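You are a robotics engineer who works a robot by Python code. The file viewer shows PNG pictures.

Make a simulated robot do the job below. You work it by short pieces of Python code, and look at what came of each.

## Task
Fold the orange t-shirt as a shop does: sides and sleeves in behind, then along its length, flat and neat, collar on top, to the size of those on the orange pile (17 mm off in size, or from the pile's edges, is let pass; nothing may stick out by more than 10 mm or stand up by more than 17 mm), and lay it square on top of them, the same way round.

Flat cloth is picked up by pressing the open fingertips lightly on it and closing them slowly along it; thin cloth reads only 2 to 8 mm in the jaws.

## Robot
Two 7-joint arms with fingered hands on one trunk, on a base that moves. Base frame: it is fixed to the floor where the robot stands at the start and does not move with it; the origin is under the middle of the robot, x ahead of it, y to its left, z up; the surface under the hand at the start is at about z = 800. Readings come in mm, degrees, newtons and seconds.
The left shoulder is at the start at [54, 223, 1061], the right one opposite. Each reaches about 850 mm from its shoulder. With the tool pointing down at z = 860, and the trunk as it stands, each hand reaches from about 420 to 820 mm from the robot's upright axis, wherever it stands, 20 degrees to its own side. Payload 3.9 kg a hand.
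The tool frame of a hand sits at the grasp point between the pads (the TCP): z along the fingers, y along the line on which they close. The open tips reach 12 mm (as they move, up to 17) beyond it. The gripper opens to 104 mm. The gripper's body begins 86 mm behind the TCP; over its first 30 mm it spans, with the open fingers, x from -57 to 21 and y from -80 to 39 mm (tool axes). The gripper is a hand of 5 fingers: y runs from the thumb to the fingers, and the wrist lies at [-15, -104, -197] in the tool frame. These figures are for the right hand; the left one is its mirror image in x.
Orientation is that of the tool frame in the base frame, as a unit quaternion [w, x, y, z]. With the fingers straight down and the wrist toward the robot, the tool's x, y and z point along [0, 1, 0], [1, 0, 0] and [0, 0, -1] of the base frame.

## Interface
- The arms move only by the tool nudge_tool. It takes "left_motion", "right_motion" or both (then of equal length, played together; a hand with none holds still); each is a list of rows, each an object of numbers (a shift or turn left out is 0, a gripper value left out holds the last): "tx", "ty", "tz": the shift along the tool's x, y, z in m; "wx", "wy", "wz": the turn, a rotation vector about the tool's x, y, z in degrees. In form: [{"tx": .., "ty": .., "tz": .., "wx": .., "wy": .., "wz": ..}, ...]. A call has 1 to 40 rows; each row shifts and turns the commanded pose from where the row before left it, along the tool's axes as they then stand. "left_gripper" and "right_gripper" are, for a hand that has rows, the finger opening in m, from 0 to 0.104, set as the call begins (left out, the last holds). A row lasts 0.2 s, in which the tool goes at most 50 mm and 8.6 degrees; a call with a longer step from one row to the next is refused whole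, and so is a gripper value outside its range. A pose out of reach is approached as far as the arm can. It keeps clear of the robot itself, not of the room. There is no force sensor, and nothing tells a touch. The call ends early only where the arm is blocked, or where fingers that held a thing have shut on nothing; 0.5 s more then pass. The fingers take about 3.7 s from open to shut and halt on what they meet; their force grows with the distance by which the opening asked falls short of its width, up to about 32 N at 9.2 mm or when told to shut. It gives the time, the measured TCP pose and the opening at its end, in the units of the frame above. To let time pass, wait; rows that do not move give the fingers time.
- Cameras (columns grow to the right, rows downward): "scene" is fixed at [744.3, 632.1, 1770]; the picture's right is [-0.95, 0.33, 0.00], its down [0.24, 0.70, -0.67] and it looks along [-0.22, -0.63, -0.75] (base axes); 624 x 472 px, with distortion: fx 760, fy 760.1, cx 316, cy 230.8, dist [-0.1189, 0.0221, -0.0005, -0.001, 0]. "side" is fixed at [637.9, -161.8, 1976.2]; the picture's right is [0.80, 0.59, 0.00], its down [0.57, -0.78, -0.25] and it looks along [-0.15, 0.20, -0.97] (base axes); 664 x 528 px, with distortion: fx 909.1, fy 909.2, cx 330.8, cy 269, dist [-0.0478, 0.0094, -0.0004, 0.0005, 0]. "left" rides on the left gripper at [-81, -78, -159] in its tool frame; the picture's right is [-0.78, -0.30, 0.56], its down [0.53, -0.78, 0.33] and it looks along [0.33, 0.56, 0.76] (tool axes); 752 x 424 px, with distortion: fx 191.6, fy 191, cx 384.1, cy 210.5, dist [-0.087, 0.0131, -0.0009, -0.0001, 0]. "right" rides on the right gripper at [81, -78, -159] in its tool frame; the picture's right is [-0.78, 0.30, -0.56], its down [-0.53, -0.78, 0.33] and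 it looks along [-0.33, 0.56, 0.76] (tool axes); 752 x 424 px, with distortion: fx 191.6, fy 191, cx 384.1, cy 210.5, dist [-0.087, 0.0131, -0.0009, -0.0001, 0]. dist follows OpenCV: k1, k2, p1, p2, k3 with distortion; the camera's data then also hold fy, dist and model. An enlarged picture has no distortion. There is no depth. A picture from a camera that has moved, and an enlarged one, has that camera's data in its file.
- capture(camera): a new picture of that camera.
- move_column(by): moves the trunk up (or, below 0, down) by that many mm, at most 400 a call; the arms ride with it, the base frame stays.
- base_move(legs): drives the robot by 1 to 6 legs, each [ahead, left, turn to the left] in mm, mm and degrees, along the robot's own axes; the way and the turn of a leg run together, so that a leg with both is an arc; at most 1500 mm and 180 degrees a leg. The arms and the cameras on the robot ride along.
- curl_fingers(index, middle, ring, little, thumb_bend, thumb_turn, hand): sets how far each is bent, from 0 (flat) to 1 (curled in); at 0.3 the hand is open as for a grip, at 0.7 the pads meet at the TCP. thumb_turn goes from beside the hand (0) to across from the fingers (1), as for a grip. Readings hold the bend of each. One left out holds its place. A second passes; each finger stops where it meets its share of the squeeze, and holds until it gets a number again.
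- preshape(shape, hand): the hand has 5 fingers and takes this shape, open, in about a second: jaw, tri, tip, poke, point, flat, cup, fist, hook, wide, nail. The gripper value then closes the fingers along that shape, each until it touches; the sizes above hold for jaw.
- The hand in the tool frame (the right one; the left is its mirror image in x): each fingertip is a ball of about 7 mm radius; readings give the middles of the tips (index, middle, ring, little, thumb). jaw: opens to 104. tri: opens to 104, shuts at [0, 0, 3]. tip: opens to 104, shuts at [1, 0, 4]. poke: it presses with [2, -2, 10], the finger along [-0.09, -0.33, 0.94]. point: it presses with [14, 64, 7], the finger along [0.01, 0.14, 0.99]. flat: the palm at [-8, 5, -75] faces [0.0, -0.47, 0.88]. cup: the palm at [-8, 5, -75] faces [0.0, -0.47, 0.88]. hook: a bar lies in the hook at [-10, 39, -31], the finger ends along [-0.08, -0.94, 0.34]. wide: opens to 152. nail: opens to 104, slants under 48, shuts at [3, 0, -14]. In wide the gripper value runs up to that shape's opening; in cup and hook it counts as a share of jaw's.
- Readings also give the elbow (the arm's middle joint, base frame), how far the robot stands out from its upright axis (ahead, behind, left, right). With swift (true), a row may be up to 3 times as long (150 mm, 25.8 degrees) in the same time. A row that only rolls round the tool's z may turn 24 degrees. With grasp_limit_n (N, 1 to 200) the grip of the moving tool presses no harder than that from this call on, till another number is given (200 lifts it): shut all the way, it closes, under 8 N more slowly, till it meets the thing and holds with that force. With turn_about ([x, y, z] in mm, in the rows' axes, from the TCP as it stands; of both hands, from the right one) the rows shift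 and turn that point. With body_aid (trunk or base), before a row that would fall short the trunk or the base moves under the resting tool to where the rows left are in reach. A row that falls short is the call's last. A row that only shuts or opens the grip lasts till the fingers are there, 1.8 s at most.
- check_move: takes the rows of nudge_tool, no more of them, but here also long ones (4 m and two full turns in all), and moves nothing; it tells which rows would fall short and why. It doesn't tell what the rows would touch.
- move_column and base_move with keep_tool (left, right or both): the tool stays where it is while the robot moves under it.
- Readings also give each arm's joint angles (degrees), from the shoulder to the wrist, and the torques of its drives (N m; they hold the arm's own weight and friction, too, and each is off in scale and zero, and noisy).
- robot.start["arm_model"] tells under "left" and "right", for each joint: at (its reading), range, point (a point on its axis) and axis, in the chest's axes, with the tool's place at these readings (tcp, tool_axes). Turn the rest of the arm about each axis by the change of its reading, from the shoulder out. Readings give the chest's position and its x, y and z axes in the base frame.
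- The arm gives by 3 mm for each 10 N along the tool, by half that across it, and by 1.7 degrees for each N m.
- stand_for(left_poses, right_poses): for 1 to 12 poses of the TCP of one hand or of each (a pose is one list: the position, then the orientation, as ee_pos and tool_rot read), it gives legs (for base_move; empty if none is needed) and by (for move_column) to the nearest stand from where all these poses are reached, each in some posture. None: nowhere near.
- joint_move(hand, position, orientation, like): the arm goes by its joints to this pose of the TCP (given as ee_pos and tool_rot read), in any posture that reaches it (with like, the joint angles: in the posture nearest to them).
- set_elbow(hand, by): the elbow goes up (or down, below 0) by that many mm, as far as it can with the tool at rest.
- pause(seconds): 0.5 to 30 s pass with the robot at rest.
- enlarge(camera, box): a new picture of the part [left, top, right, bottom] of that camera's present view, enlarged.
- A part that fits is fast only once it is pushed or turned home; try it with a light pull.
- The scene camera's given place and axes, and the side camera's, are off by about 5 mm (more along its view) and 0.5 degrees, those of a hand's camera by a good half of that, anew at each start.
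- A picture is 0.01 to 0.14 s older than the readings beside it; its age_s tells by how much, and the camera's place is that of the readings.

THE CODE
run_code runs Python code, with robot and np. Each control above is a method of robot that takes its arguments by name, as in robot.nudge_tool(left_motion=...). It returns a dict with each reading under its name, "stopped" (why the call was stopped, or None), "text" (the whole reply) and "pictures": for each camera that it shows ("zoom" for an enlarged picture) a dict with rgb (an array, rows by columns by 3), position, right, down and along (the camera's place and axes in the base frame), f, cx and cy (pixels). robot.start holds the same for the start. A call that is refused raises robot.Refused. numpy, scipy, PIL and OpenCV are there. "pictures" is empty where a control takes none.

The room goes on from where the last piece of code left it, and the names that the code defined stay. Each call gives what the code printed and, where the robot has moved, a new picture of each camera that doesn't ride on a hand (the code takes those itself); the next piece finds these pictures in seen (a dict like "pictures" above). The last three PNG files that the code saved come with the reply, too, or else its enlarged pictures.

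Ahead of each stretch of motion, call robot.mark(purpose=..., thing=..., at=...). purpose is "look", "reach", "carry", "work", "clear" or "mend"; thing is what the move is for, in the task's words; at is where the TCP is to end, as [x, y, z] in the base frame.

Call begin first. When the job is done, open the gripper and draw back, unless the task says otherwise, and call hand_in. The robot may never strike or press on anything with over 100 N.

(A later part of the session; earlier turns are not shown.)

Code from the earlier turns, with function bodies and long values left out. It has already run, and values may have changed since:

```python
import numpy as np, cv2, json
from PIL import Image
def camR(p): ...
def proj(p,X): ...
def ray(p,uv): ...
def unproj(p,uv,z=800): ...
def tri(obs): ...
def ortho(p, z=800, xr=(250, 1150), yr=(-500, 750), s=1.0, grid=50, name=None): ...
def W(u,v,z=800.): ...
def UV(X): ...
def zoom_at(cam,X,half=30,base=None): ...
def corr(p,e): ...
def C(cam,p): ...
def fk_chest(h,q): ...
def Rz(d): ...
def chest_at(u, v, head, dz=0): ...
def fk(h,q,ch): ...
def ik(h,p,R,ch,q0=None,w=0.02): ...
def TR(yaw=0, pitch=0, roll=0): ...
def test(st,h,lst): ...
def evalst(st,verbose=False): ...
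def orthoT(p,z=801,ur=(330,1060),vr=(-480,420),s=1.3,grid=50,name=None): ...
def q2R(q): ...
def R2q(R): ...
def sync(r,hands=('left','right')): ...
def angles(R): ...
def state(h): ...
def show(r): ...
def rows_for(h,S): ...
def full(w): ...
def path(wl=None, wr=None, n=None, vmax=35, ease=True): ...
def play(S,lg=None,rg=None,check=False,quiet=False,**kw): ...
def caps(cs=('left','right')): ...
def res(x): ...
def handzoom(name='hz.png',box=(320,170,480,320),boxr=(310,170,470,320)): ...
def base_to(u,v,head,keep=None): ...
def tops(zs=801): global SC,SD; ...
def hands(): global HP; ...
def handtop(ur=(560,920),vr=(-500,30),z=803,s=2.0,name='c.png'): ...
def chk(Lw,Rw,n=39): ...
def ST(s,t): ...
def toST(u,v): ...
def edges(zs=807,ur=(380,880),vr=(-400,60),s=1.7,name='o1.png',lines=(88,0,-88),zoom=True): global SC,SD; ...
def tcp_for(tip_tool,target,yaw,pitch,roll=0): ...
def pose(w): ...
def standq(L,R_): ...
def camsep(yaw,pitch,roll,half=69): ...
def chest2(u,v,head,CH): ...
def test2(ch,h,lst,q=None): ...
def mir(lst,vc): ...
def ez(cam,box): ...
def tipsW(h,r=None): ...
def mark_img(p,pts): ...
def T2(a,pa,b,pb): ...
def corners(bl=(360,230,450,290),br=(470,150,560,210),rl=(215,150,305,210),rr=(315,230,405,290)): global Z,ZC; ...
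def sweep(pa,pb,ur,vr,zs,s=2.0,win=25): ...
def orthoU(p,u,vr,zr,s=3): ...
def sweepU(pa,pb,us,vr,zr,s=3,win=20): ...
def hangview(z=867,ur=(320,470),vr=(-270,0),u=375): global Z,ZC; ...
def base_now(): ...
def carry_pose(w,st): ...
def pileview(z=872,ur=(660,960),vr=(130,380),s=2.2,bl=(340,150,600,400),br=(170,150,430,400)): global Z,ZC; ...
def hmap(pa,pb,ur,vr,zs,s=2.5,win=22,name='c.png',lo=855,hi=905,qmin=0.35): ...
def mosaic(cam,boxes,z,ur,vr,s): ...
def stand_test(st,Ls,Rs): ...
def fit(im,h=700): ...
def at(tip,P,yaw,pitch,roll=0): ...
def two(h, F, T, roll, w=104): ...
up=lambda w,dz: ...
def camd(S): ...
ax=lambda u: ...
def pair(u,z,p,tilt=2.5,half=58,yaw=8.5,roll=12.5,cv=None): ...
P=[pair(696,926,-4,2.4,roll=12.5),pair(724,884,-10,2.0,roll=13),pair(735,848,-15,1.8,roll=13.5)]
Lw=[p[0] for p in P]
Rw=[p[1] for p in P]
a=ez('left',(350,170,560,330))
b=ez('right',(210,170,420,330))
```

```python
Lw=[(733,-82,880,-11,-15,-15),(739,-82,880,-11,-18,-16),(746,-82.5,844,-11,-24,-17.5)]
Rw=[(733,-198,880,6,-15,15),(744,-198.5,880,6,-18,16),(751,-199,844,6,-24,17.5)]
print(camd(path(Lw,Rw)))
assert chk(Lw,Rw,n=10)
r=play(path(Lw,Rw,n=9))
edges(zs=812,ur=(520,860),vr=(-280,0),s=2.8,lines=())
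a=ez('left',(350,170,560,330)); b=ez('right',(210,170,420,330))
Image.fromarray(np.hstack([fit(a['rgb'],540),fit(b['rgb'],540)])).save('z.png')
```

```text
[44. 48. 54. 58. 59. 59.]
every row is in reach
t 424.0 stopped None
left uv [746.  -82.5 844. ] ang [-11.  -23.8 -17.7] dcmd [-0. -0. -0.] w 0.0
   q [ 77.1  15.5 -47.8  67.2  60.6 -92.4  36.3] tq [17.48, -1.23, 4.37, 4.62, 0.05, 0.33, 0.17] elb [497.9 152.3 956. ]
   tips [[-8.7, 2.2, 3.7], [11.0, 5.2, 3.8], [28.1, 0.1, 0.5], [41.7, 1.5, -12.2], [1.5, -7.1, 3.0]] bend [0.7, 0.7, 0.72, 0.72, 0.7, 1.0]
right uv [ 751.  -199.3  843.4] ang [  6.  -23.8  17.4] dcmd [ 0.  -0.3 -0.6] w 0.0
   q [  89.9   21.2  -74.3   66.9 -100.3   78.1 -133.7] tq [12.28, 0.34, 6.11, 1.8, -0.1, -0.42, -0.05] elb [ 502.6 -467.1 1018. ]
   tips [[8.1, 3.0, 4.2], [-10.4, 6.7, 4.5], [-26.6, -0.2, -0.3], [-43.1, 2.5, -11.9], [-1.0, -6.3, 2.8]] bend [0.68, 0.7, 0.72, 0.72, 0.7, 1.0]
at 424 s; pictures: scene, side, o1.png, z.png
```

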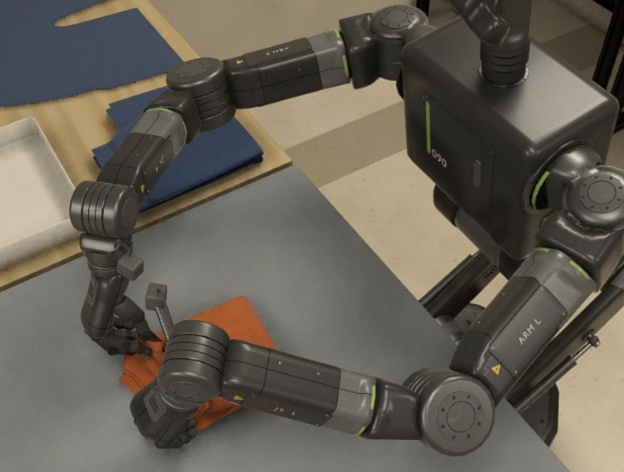

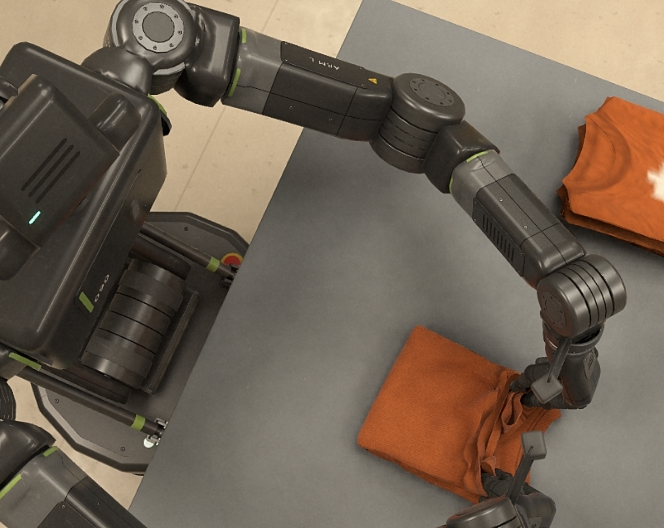

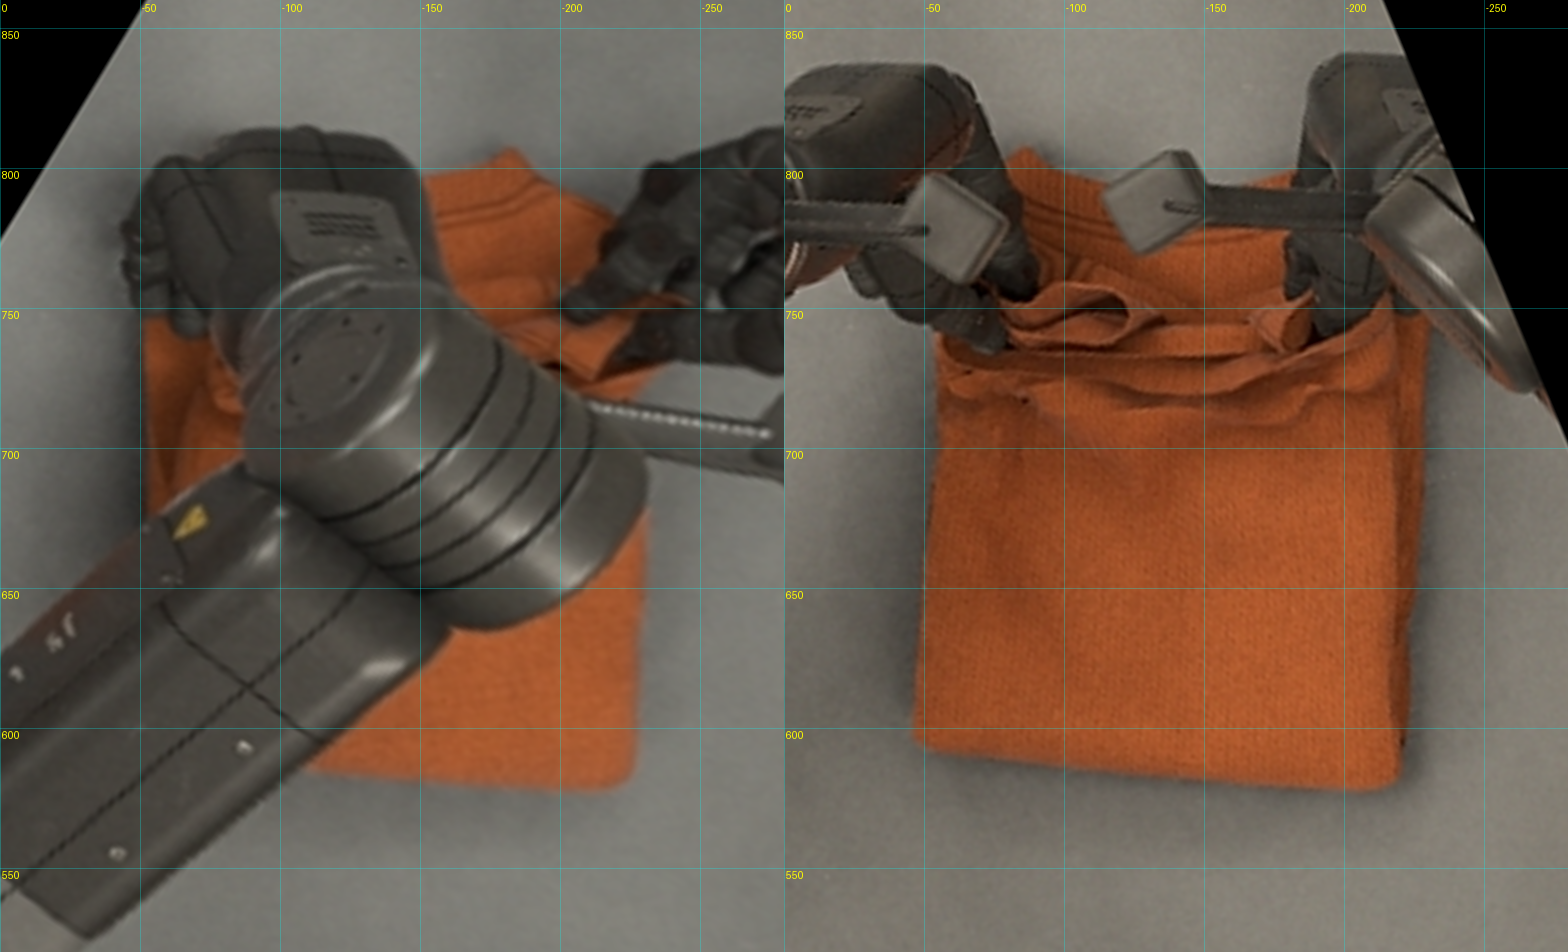

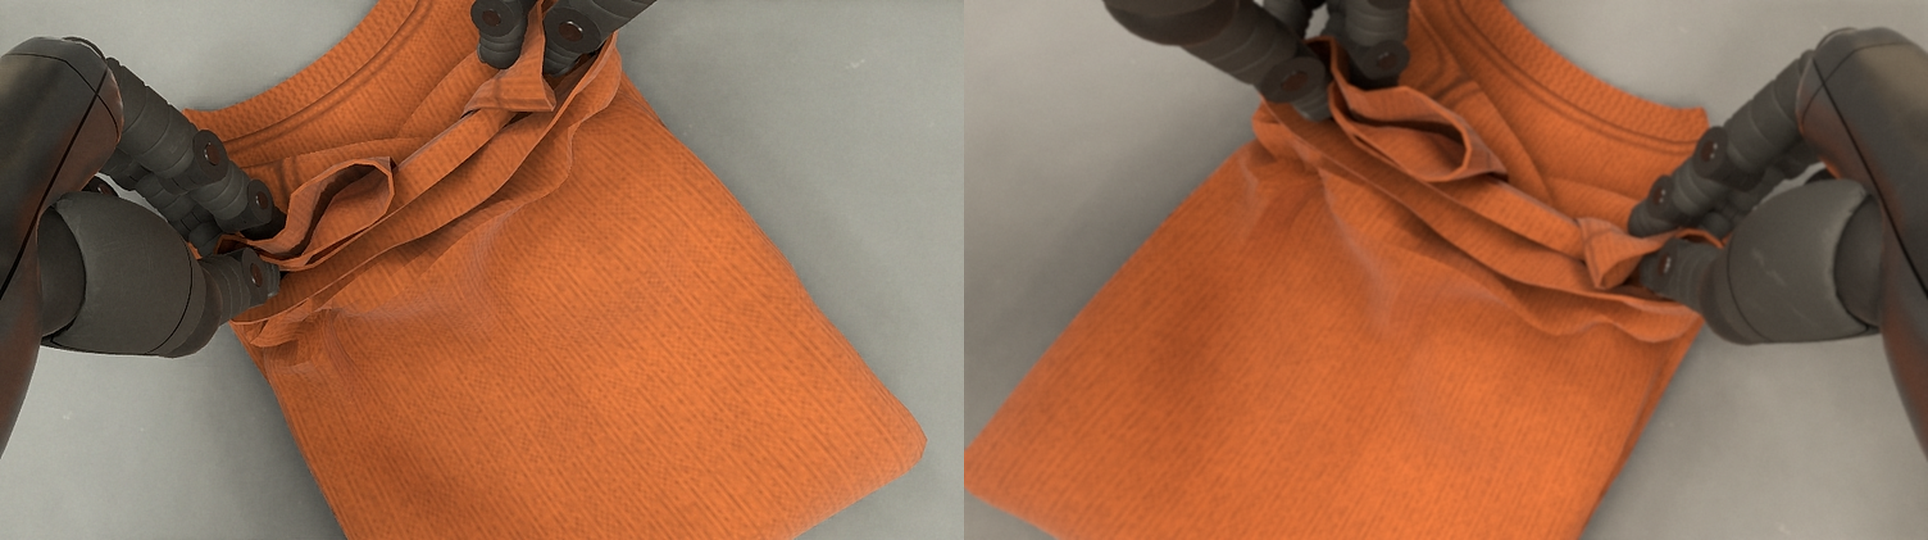

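```python
tl=UV(tipsW('left'))[4]; tr=UV(tipsW('right'))[4]; print(tl,tr)
robot.mark(purpose='clear',thing='orange t-shirt hem',at=W(790,-200,860).tolist())
th=lambda w:(0,-(w/2+7.5),3)
def thp(t,du,z,w,yaw,p,ro): return at(th(w),(t[0]+du,t[1],z),yaw,p,ro)
Lw=[thp(tl,8,842,22,-11,-20,-17.5),thp(tl,16,841,48,-11,-16,-17)]
Rw=[thp(tr,8,842,22,6,-20,17.5),thp(tr,16,841,48,6,-16,17)]
L2=[thp(tl,26,846,48,-11,-13,-17),thp(tl,24,866,48,-11,-10,-17)]
R2=[thp(tr,26,846,48,6,-13,17),thp(tr,24,866,48,6,-10,17)]
print(Lw,L2,camd(path(Lw+L2,Rw+R2)))
assert chk(Lw+L2,Rw+R2,n=14)
S=path(Lw+L2,Rw+R2,n=14,ease=False)
r=play(S,lg=48,rg=48)
edges(zs=815,ur=(520,860),vr=(-280,0),s=2.8,lines=())
a=ez('left',(350,170,600,370)); b=ez('right',(170,170,420,370))
Image.fromarray(np.hstack([fit(a['rgb'],540),fit(b['rgb'],540)])).save('z.png')
```

```text
[738.4 -80.5 843.8] [ 744.1 -200.1  843.2]
[(764.6, -83.1, 838.4, -11, -20, -17.5), (785.0, -85.6, 835.1, -11, -16, -17)] [(795.3, -85.6, 841.7, -11, -13, -17), (793.5, -85.7, 863.4, -11, -10, -17)] [60. 62. 59. 63. 64. 65.]
every row is in reach
t 427.3 stopped None
left uv [793.8 -84.9 864. ] ang [-11.  -10.3 -17. ] dcmd [0.3 0.8 0.6] w 46.9
   q [ 78.3  16.2 -48.2  67.4  56.1 -81.4  33.1] tq [18.06, -1.26, 5.13, 4.39, 0.07, 0.64, 0.11] elb [499.  157.2 962. ]
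   tips [[-6.3, 31.4, 4.1], [10.9, 30.7, 4.1], [27.8, 32.0, 0.1], [43.1, 33.8, -12.0], [0.1, -31.7, 2.5]] bend [0.51, 0.51, 0.51, 0.52, 0.52, 1.0]
right uv [ 799.8 -197.6  863.3] ang [  6.  -10.4  16.9] dcmd [ 0.2  0.1 -0.1] w 47.9
   q [  91.1   21.3  -74.6   66.7 -107.4   68.3 -135. ] tq [12.26, -0.29, 6.32, 1.49, -0.15, -0.63, -0.12] elb [ 502.6 -467.1 1025. ]
   tips [[5.9, 31.0, 4.0], [-11.2, 30.6, 3.8], [-26.5, 30.8, 0.6], [-41.4, 33.3, -11.7], [0.0, -32.5, 3.0]] bend [0.51, 0.51, 0.52, 0.51, 0.52, 1.0]
at 427 s; pictures: scene, side, o1.png, z.png
```

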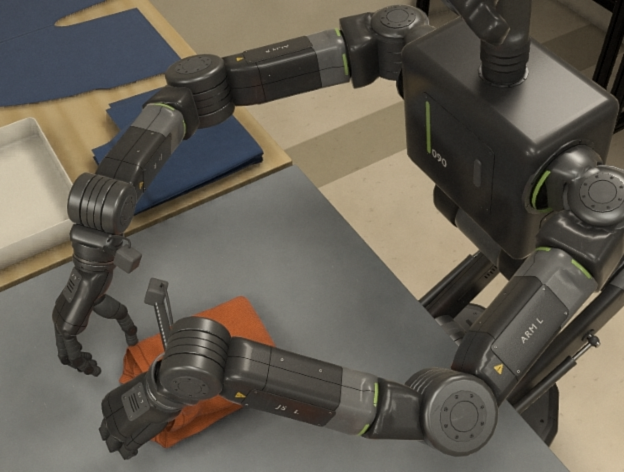

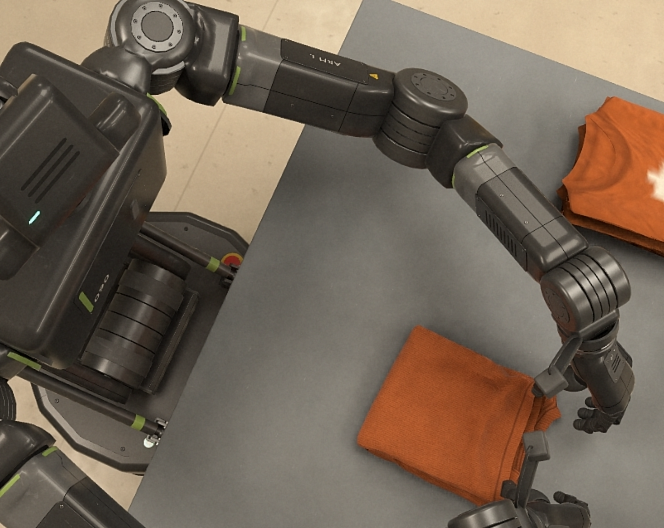

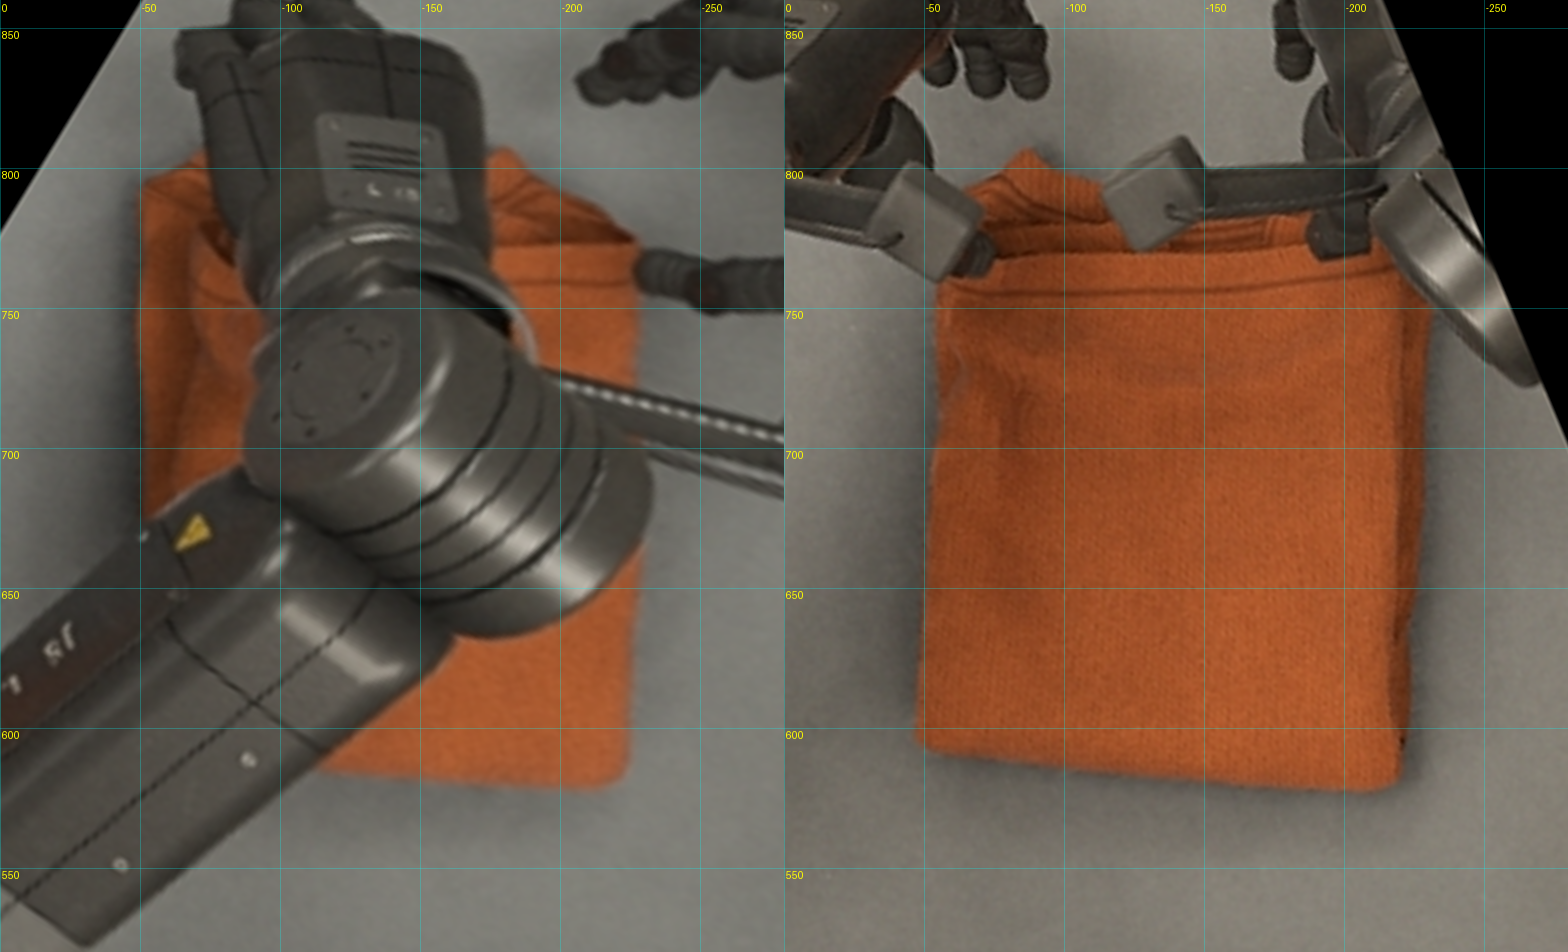

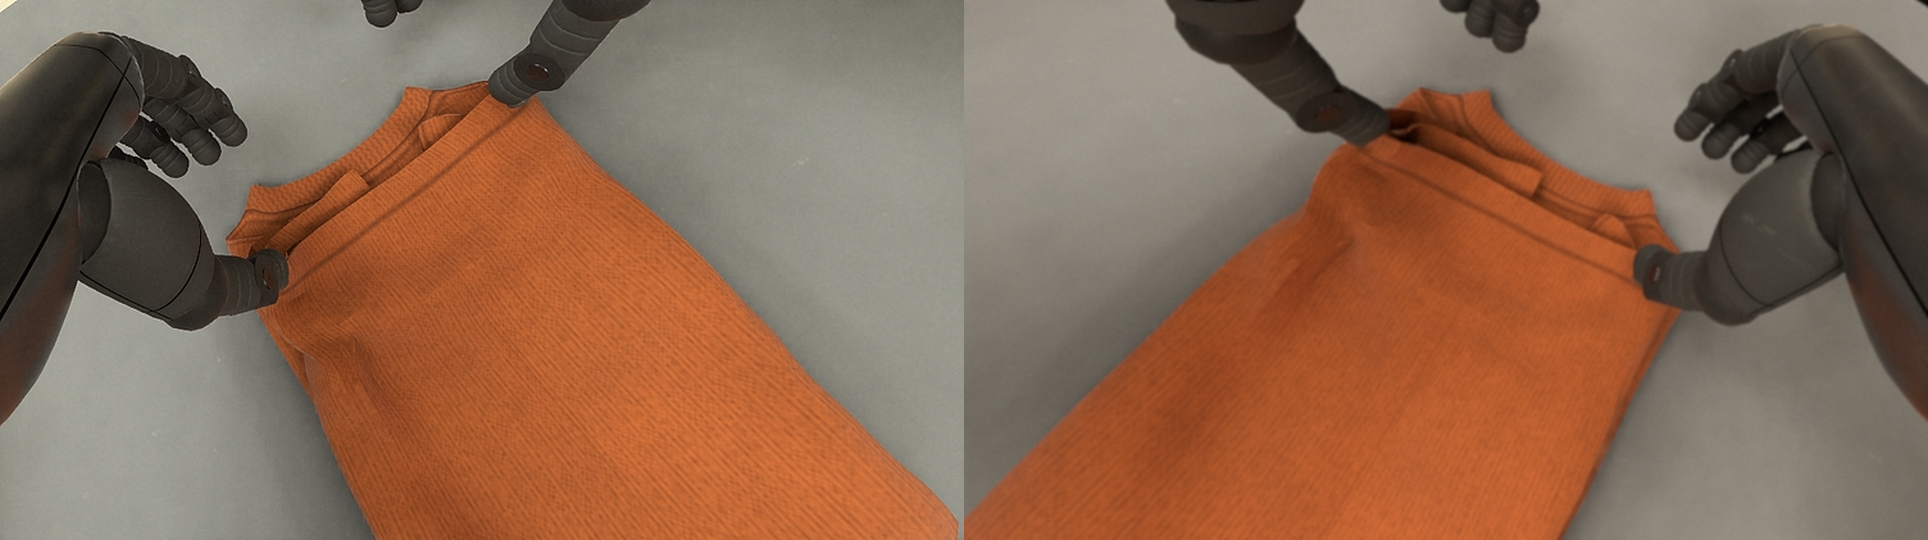

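```python
A=C('left',ez('left',(370,170,560,330))); B=C('right',ez('right',(210,170,400,330)))
Image.fromarray(np.vstack([np.array(orthoT(p,z=820,ur=(690,830),vr=(-250,-30),s=4.2,grid=20)) for p in (A,B)])).save('o1.png')
H,Q,I=hmap(A,B,(670,830),(-250,-30),np.arange(798,850,1.),s=4,win=26,lo=800,hi=845)
```

```text
at 427 s; pictures: o1.png, c.png
```

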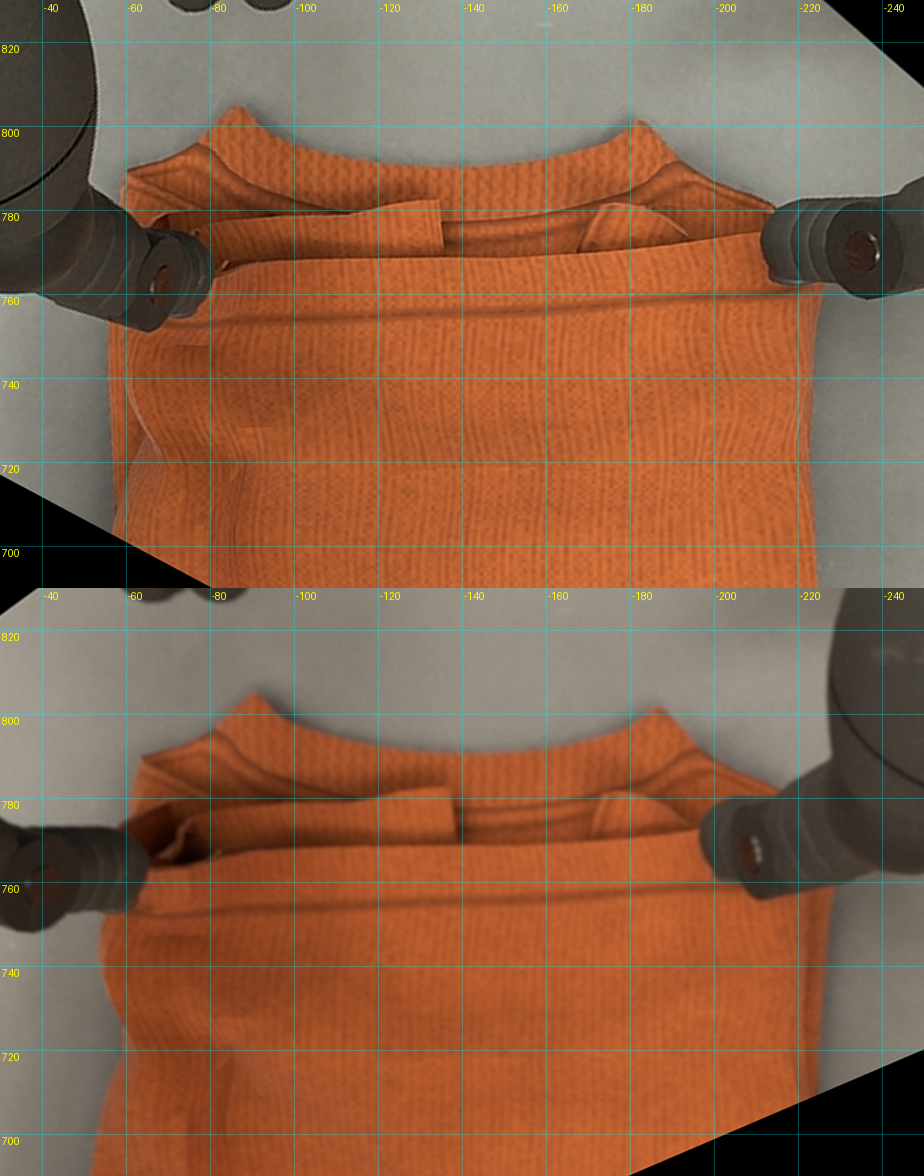

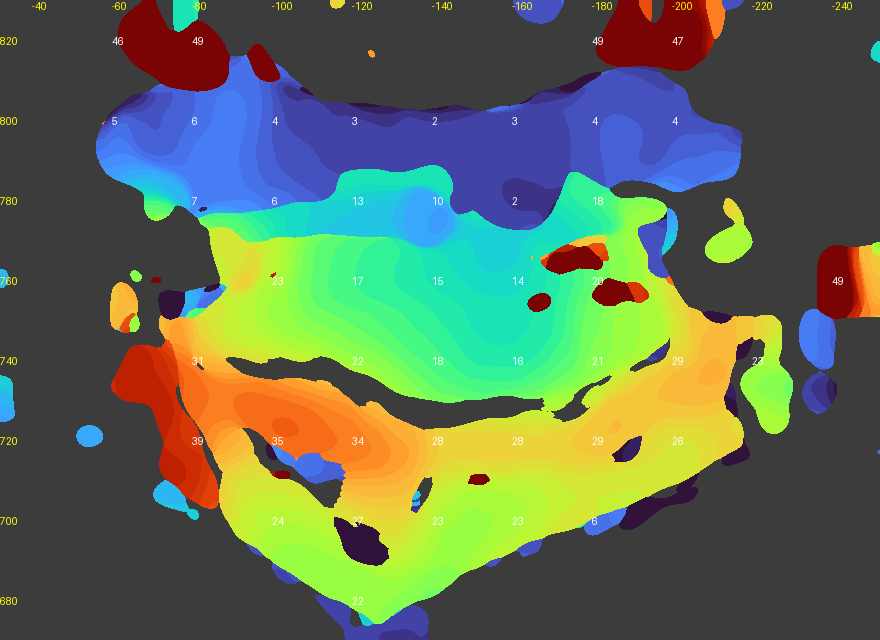

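```python
def thumb_pose(T,w,yaw,p,ro): return at((0,-(w/2+7.5),3),T,yaw,p,ro)
La=thumb_pose((746,-77,814.5),58,-7.3,-4.6,-13.5); Ra=thumb_pose((743,-204,814.5),58,2.7,-4.6,13.5)
Lb=thumb_pose((746,-77,813.5),11,-7.3,-8,-13.5); Rb=thumb_pose((743,-204,813.5),11,2.7,-8,13.5)
print(La,Ra,Lb,Rb,sep='\n')
Lw=[up(La,42),La]; Rw=[up(Ra,42),Ra]
print(camd(path(Lw+[Lb],Rw+[Rb])))
robot.mark(purpose='reach',thing='folded orange t-shirt',at=W(*Rb[:3]).tolist())
assert chk(Lw+[Lb],Rw+[Rb],n=14)
r=play(path(Lw,Rw,n=9),lg=58,rg=58)
print(UV(tipsW('left')));print(UV(tipsW('right')))
a=ez('left',(350,170,560,330)); b=ez('right',(210,170,420,330))
Image.fromarray(np.hstack([fit(a['rgb'],540),fit(b['rgb'],540)])).save('z.png')
Image.fromarray(ez('scene',(70,310,230,470))['rgb']).save('c.png')
```

```text
(782.4, -81.0, 814.5, -7.3, -4.6, -13.5)
(779.6, -203.0, 814.5, 2.7, -4.6, 13.5)
(759.3, -78.0, 814.6, -7.3, -8, -13.5)
(756.3, -204.1, 814.6, 2.7, -8, 13.5)
[63. 56. 50. 50. 50. 52. 52.]
every row is in reach
t 429.7 stopped None
left uv [782.2 -80.6 817.7] ang [ -7.4  -4.4 -13.4] dcmd [-0.2  0.4  3.2] w 57.8
   q [ 70.7  19.9 -50.9  78.2  46.4 -75.9  40.5] tq [14.33, -0.42, 3.86, 2.92, -0.34, 0.22, 0.06] elb [478.2 177.5 925. ]
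   tips [[-6.6, 35.9, 4.1], [11.4, 35.8, 4.4], [27.9, 36.9, 0.4], [43.2, 39.3, -11.5], [0.0, -37.1, 3.2]] bend [0.48, 0.48, 0.48, 0.48, 0.47, 1.0]
right uv [ 780.2 -203.3  817.7] ang [ 2.8 -4.2 13.7] dcmd [ 0.6 -0.3  3.2] w 58.4
   q [  86.6   26.4  -79.2   79.8 -120.5   63.  -121.9] tq [9.54, 0.26, 4.64, 0.55, -0.41, -0.16, -0.16] elb [ 488.9 -494.7 1001. ]
   tips [[6.0, 35.8, 4.1], [-10.8, 35.8, 3.5], [-26.9, 35.7, 0.4], [-42.4, 38.4, -12.1], [0.7, -37.0, 3.4]] bend [0.48, 0.48, 0.48, 0.47, 0.47, 1.0]
[[816.5 -92.5 812.5]
 [818.3 -75.2 808.1]
 [821.6 -58.5 808.1]
 [826.9 -41.4 815.9]
 [745.1 -76.6 817.4]]
[[ 815.3 -194.8  812.5]
 [ 815.9 -211.3  809.2]
 [ 816.5 -227.6  808.4]
 [ 820.7 -245.5  816.6]
 [ 743.  -203.6  817.3]]
at 430 s; pictures: scene, side, z.png, c.png
```

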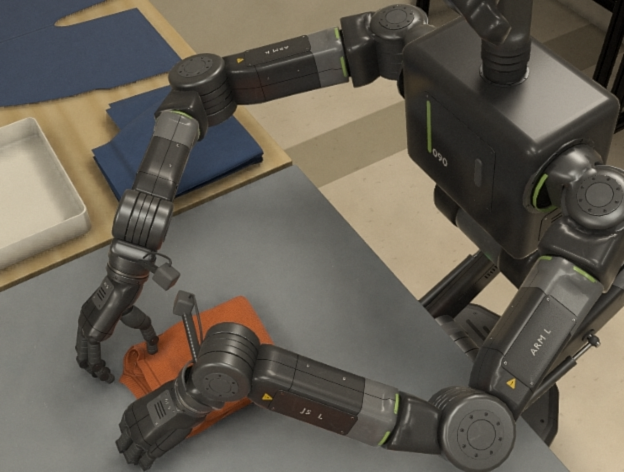

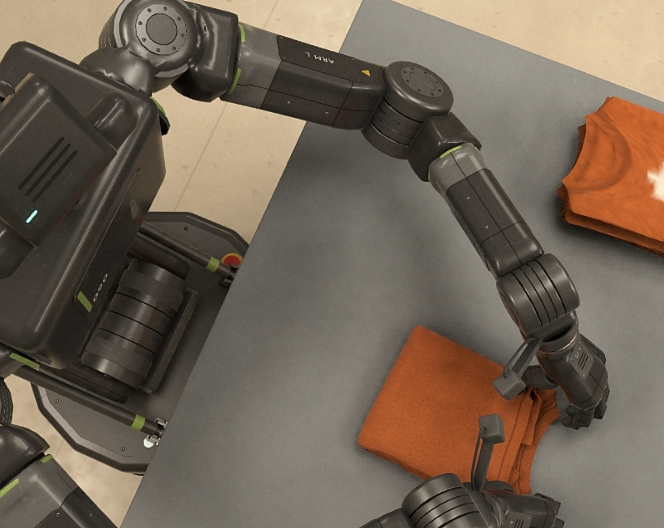

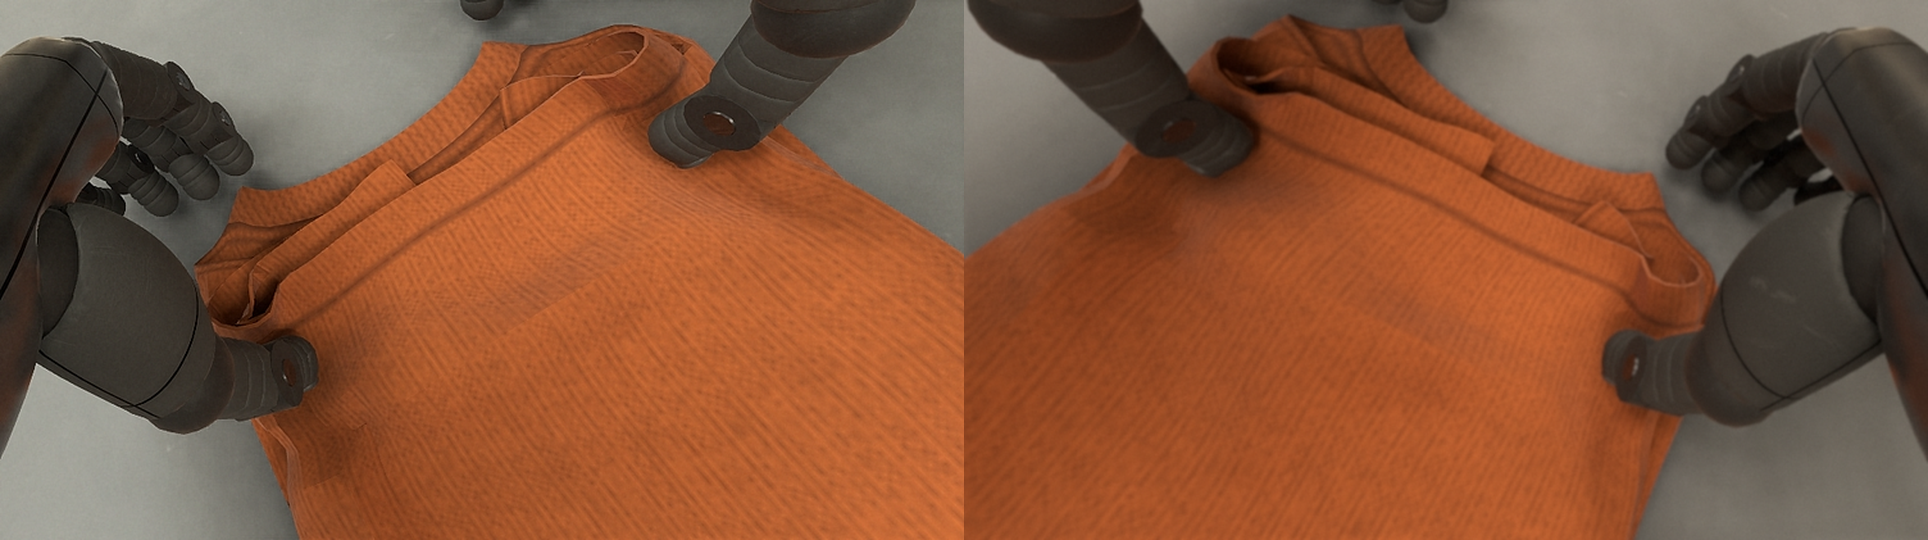

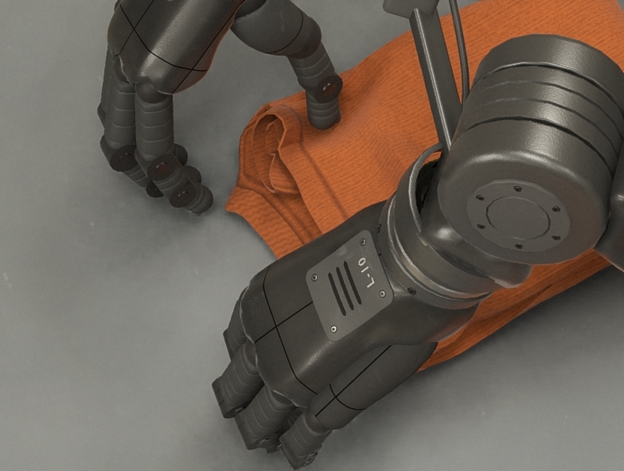

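```python
ws=[53,47.5,42,36.5,31,25.5,20,14.5,11,11,11,11]
def pf(w): return -min(15.5,np.degrees(np.arcsin(7.6/(w+15))))
S={'left':np.array([thumb_pose((746,-77,814.5),w,-7.3,pf(w),-13.5) for w in ws]),'right':np.array([thumb_pose((743,-204,814.5),w,2.7,pf(w),13.5) for w in ws])}
print(np.round(S['left'],1)); print(camd(S))
r=play(S,lg=0,rg=0)
print(UV(tipsW('left')));print(UV(tipsW('right')))
robot.mark(purpose='carry',thing='folded orange t-shirt',at=W(735,190,872).tolist())
a=S['left'][-1]; b=S['right'][-1]
r=play(path([(a[0]-4,a[1],a[2]+34,a[3],-12,a[5])],[(b[0]-4,b[1],b[2]+34,b[3],-12,b[5])],n=6))
a=ez('left',(350,170,560,330)); b=ez('right',(210,170,420,330))
Image.fromarray(np.hstack([fit(a['rgb'],540),fit(b['rgb'],540)])).save('z.png')
Image.fromarray(ez('scene',(70,310,230,470))['rgb']).save('c.png')
```

```text
[[779.9 -80.6 813.6  -7.3  -6.4 -13.5]
 [777.2 -80.3 813.6  -7.3  -7.  -13.5]
 [774.5 -79.9 813.6  -7.3  -7.7 -13.5]
 [771.8 -79.6 813.6  -7.3  -8.5 -13.5]
 [769.1 -79.2 813.6  -7.3  -9.5 -13.5]
 [766.4 -78.9 813.6  -7.3 -10.8 -13.5]
 [763.7 -78.6 813.5  -7.3 -12.5 -13.5]
 [761.  -78.2 813.5  -7.3 -14.9 -13.5]
 [759.3 -78.  813.8  -7.3 -15.5 -13.5]
 [759.3 -78.  813.8  -7.3 -15.5 -13.5]
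 [759.3 -78.  813.8  -7.3 -15.5 -13.5]
 [759.3 -78.  813.8  -7.3 -15.5 -13.5]]
[50. 50. 50. 50. 50. 50. 49. 48. 48. 48. 48. 48.]
t 432.6 stopped None
left uv [759.4 -77.9 816.4] ang [ -7.5 -15.4 -13.5] dcmd [0.1 0.1 2.6] w 0.0
   q [ 73.2  17.9 -50.4  73.6  52.8 -85.1  39.3] tq [14.91, -0.31, 3.73, 3.49, -0.23, 0.35, 0.09] elb [486.8 166.2 936. ]
   tips [[-6.5, 3.9, 4.2], [10.0, 4.9, 5.0], [28.5, 1.3, 1.2], [43.5, 2.0, -11.7], [-0.8, -12.4, 4.0]] bend [0.69, 0.7, 0.71, 0.72, 0.69, 1.0]
right uv [ 756.6 -203.7  815.6] ang [  2.9 -15.4  13.6] dcmd [0.3 0.4 1.8] w 0.0
   q [  87.9   24.3  -78.2   75.2 -110.1   71.  -126.4] tq [9.89, 0.49, 5.27, 1.44, -0.42, -0.18, -0.14] elb [ 494.8 -482.8 1007. ]
   tips [[6.2, 1.8, 4.1], [-11.1, 3.4, 4.6], [-27.9, -1.0, 0.2], [-43.2, 2.2, -12.6], [0.4, -12.0, 4.2]] bend [0.7, 0.71, 0.72, 0.72, 0.7, 1.0]
[[761.5 -85.5 812.9]
 [763.3 -69.8 808.2]
 [762.2 -50.6 808.5]
 [767.5 -33.5 817. ]
 [746.3 -77.9 816.1]]
[[ 757.3 -196.7  812.7]
 [ 758.5 -213.4  807.9]
 [ 755.2 -230.9  809.3]
 [ 761.5 -248.5  817. ]
 [ 743.9 -203.   814.9]]
t 434.6 stopped None
left uv [755.5 -77.9 848.5] ang [ -7.3 -12.3 -13.6] dcmd [0.2 0.1 0.7] w 0.0
   q [ 74.9  20.  -50.4  79.   53.4 -86.4  42.3] tq [17.44, -0.98, 5.55, 4.18, -0.13, 0.56, 0.12] elb [487.4 177.4 946. ]
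   tips [[-6.9, 3.9, 4.6], [13.9, 3.7, 4.0], [27.4, -0.5, 0.3], [43.5, 2.0, -11.7], [0.0, -12.0, 3.6]] bend [0.68, 0.7, 0.72, 0.72, 0.7, 1.0]
right uv [ 752.9 -204.7  847.6] ang [  3.  -12.   13.5] dcmd [ 0.6 -0.6 -0.2] w 0.0
   q [  90.3   26.5  -77.6   80.8 -111.6   72.2 -123.3] tq [11.82, 0.27, 6.9, 1.26, -0.38, -0.5, -0.05] elb [ 491.9 -495.4 1021. ]
   tips [[7.6, 4.8, 4.5], [-12.7, 2.2, 4.5], [-27.9, -1.0, 0.2], [-43.2, 2.2, -12.6], [0.9, -4.9, 2.8]] bend [0.68, 0.71, 0.72, 0.72, 0.72, 1.0]
at 437 s; pictures: scene, side, z.png, c.png
```

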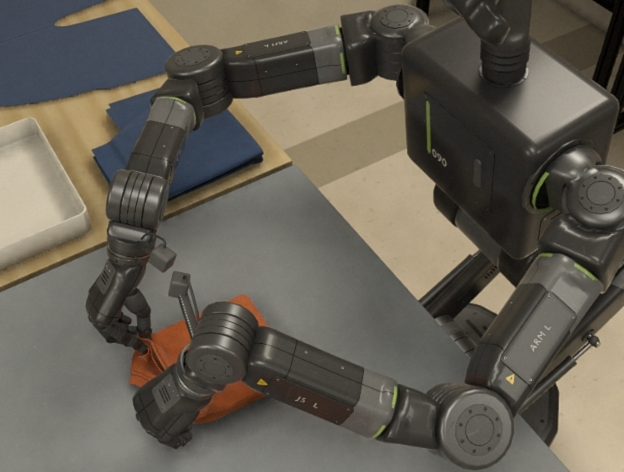

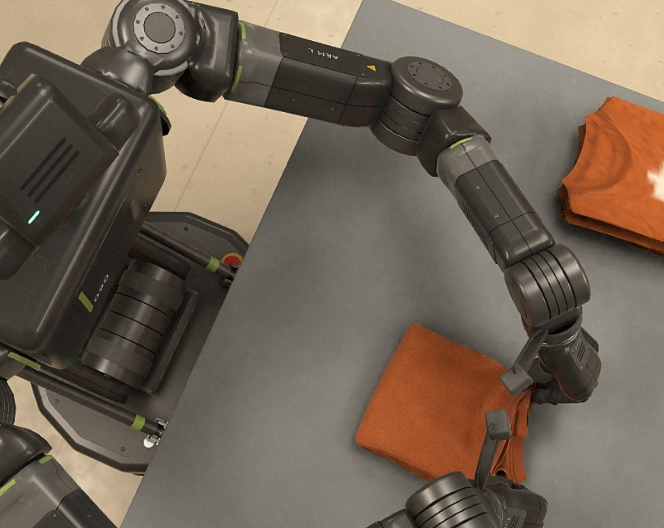

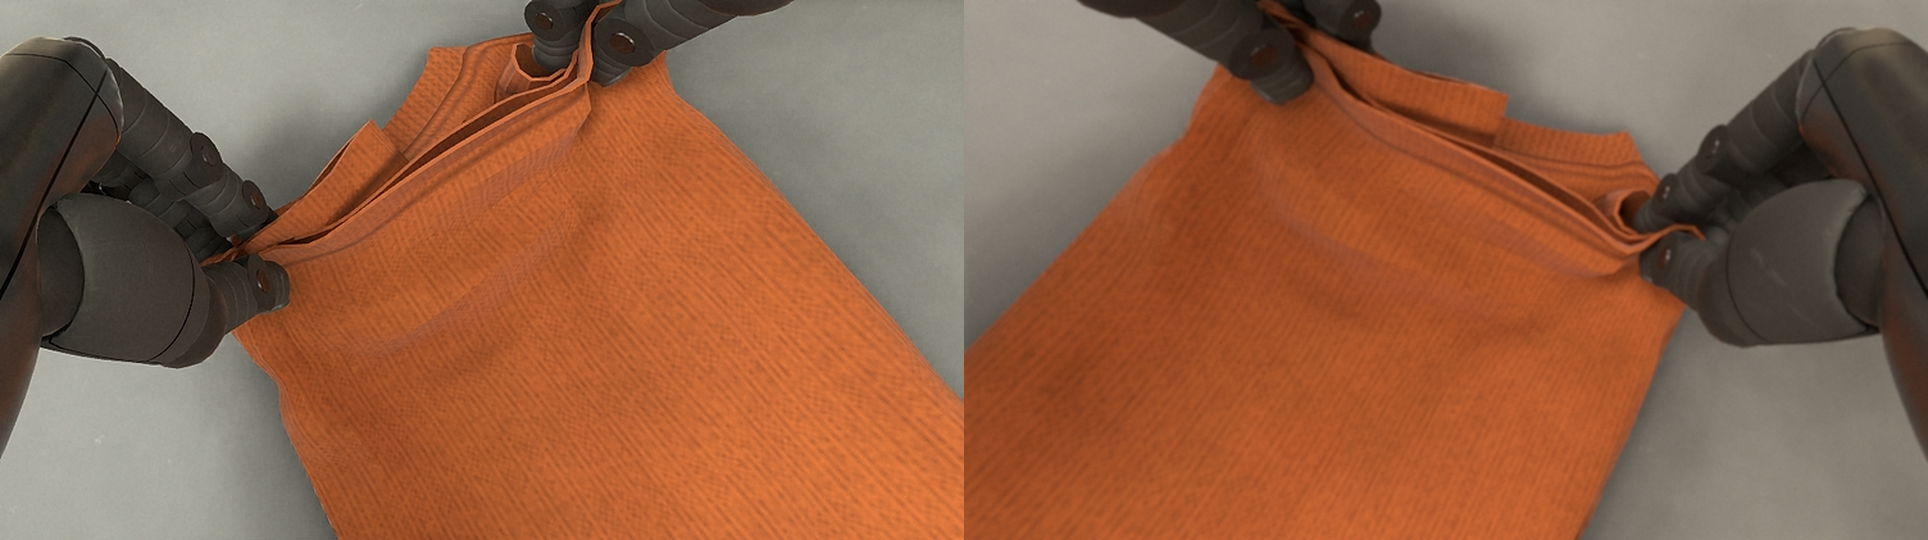

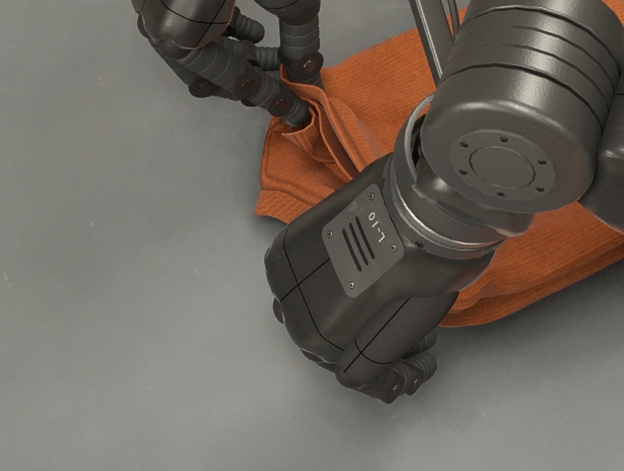

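```python
a=ez('right',(220,130,340,230)); b=ez('side',(470,350,620,528)); c=ez('left',(340,190,460,290))
Image.fromarray(np.hstack([fit(a['rgb'],540),fit(c['rgb'],540)])).save('z.png'); Image.fromarray(b['rgb']).save('c.png')
A=C('left',ez('left',(370,150,560,310))); B=C('right',ez('right',(210,150,400,310)))
Image.fromarray(np.vstack([np.array(orthoT(p,z=804,ur=(690,830),vr=(-260,-20),s=4,grid=20)) for p in (A,B)])).save('o1.png')
```

```text
at 444 s; pictures: z.png, c.png, o1.png
```

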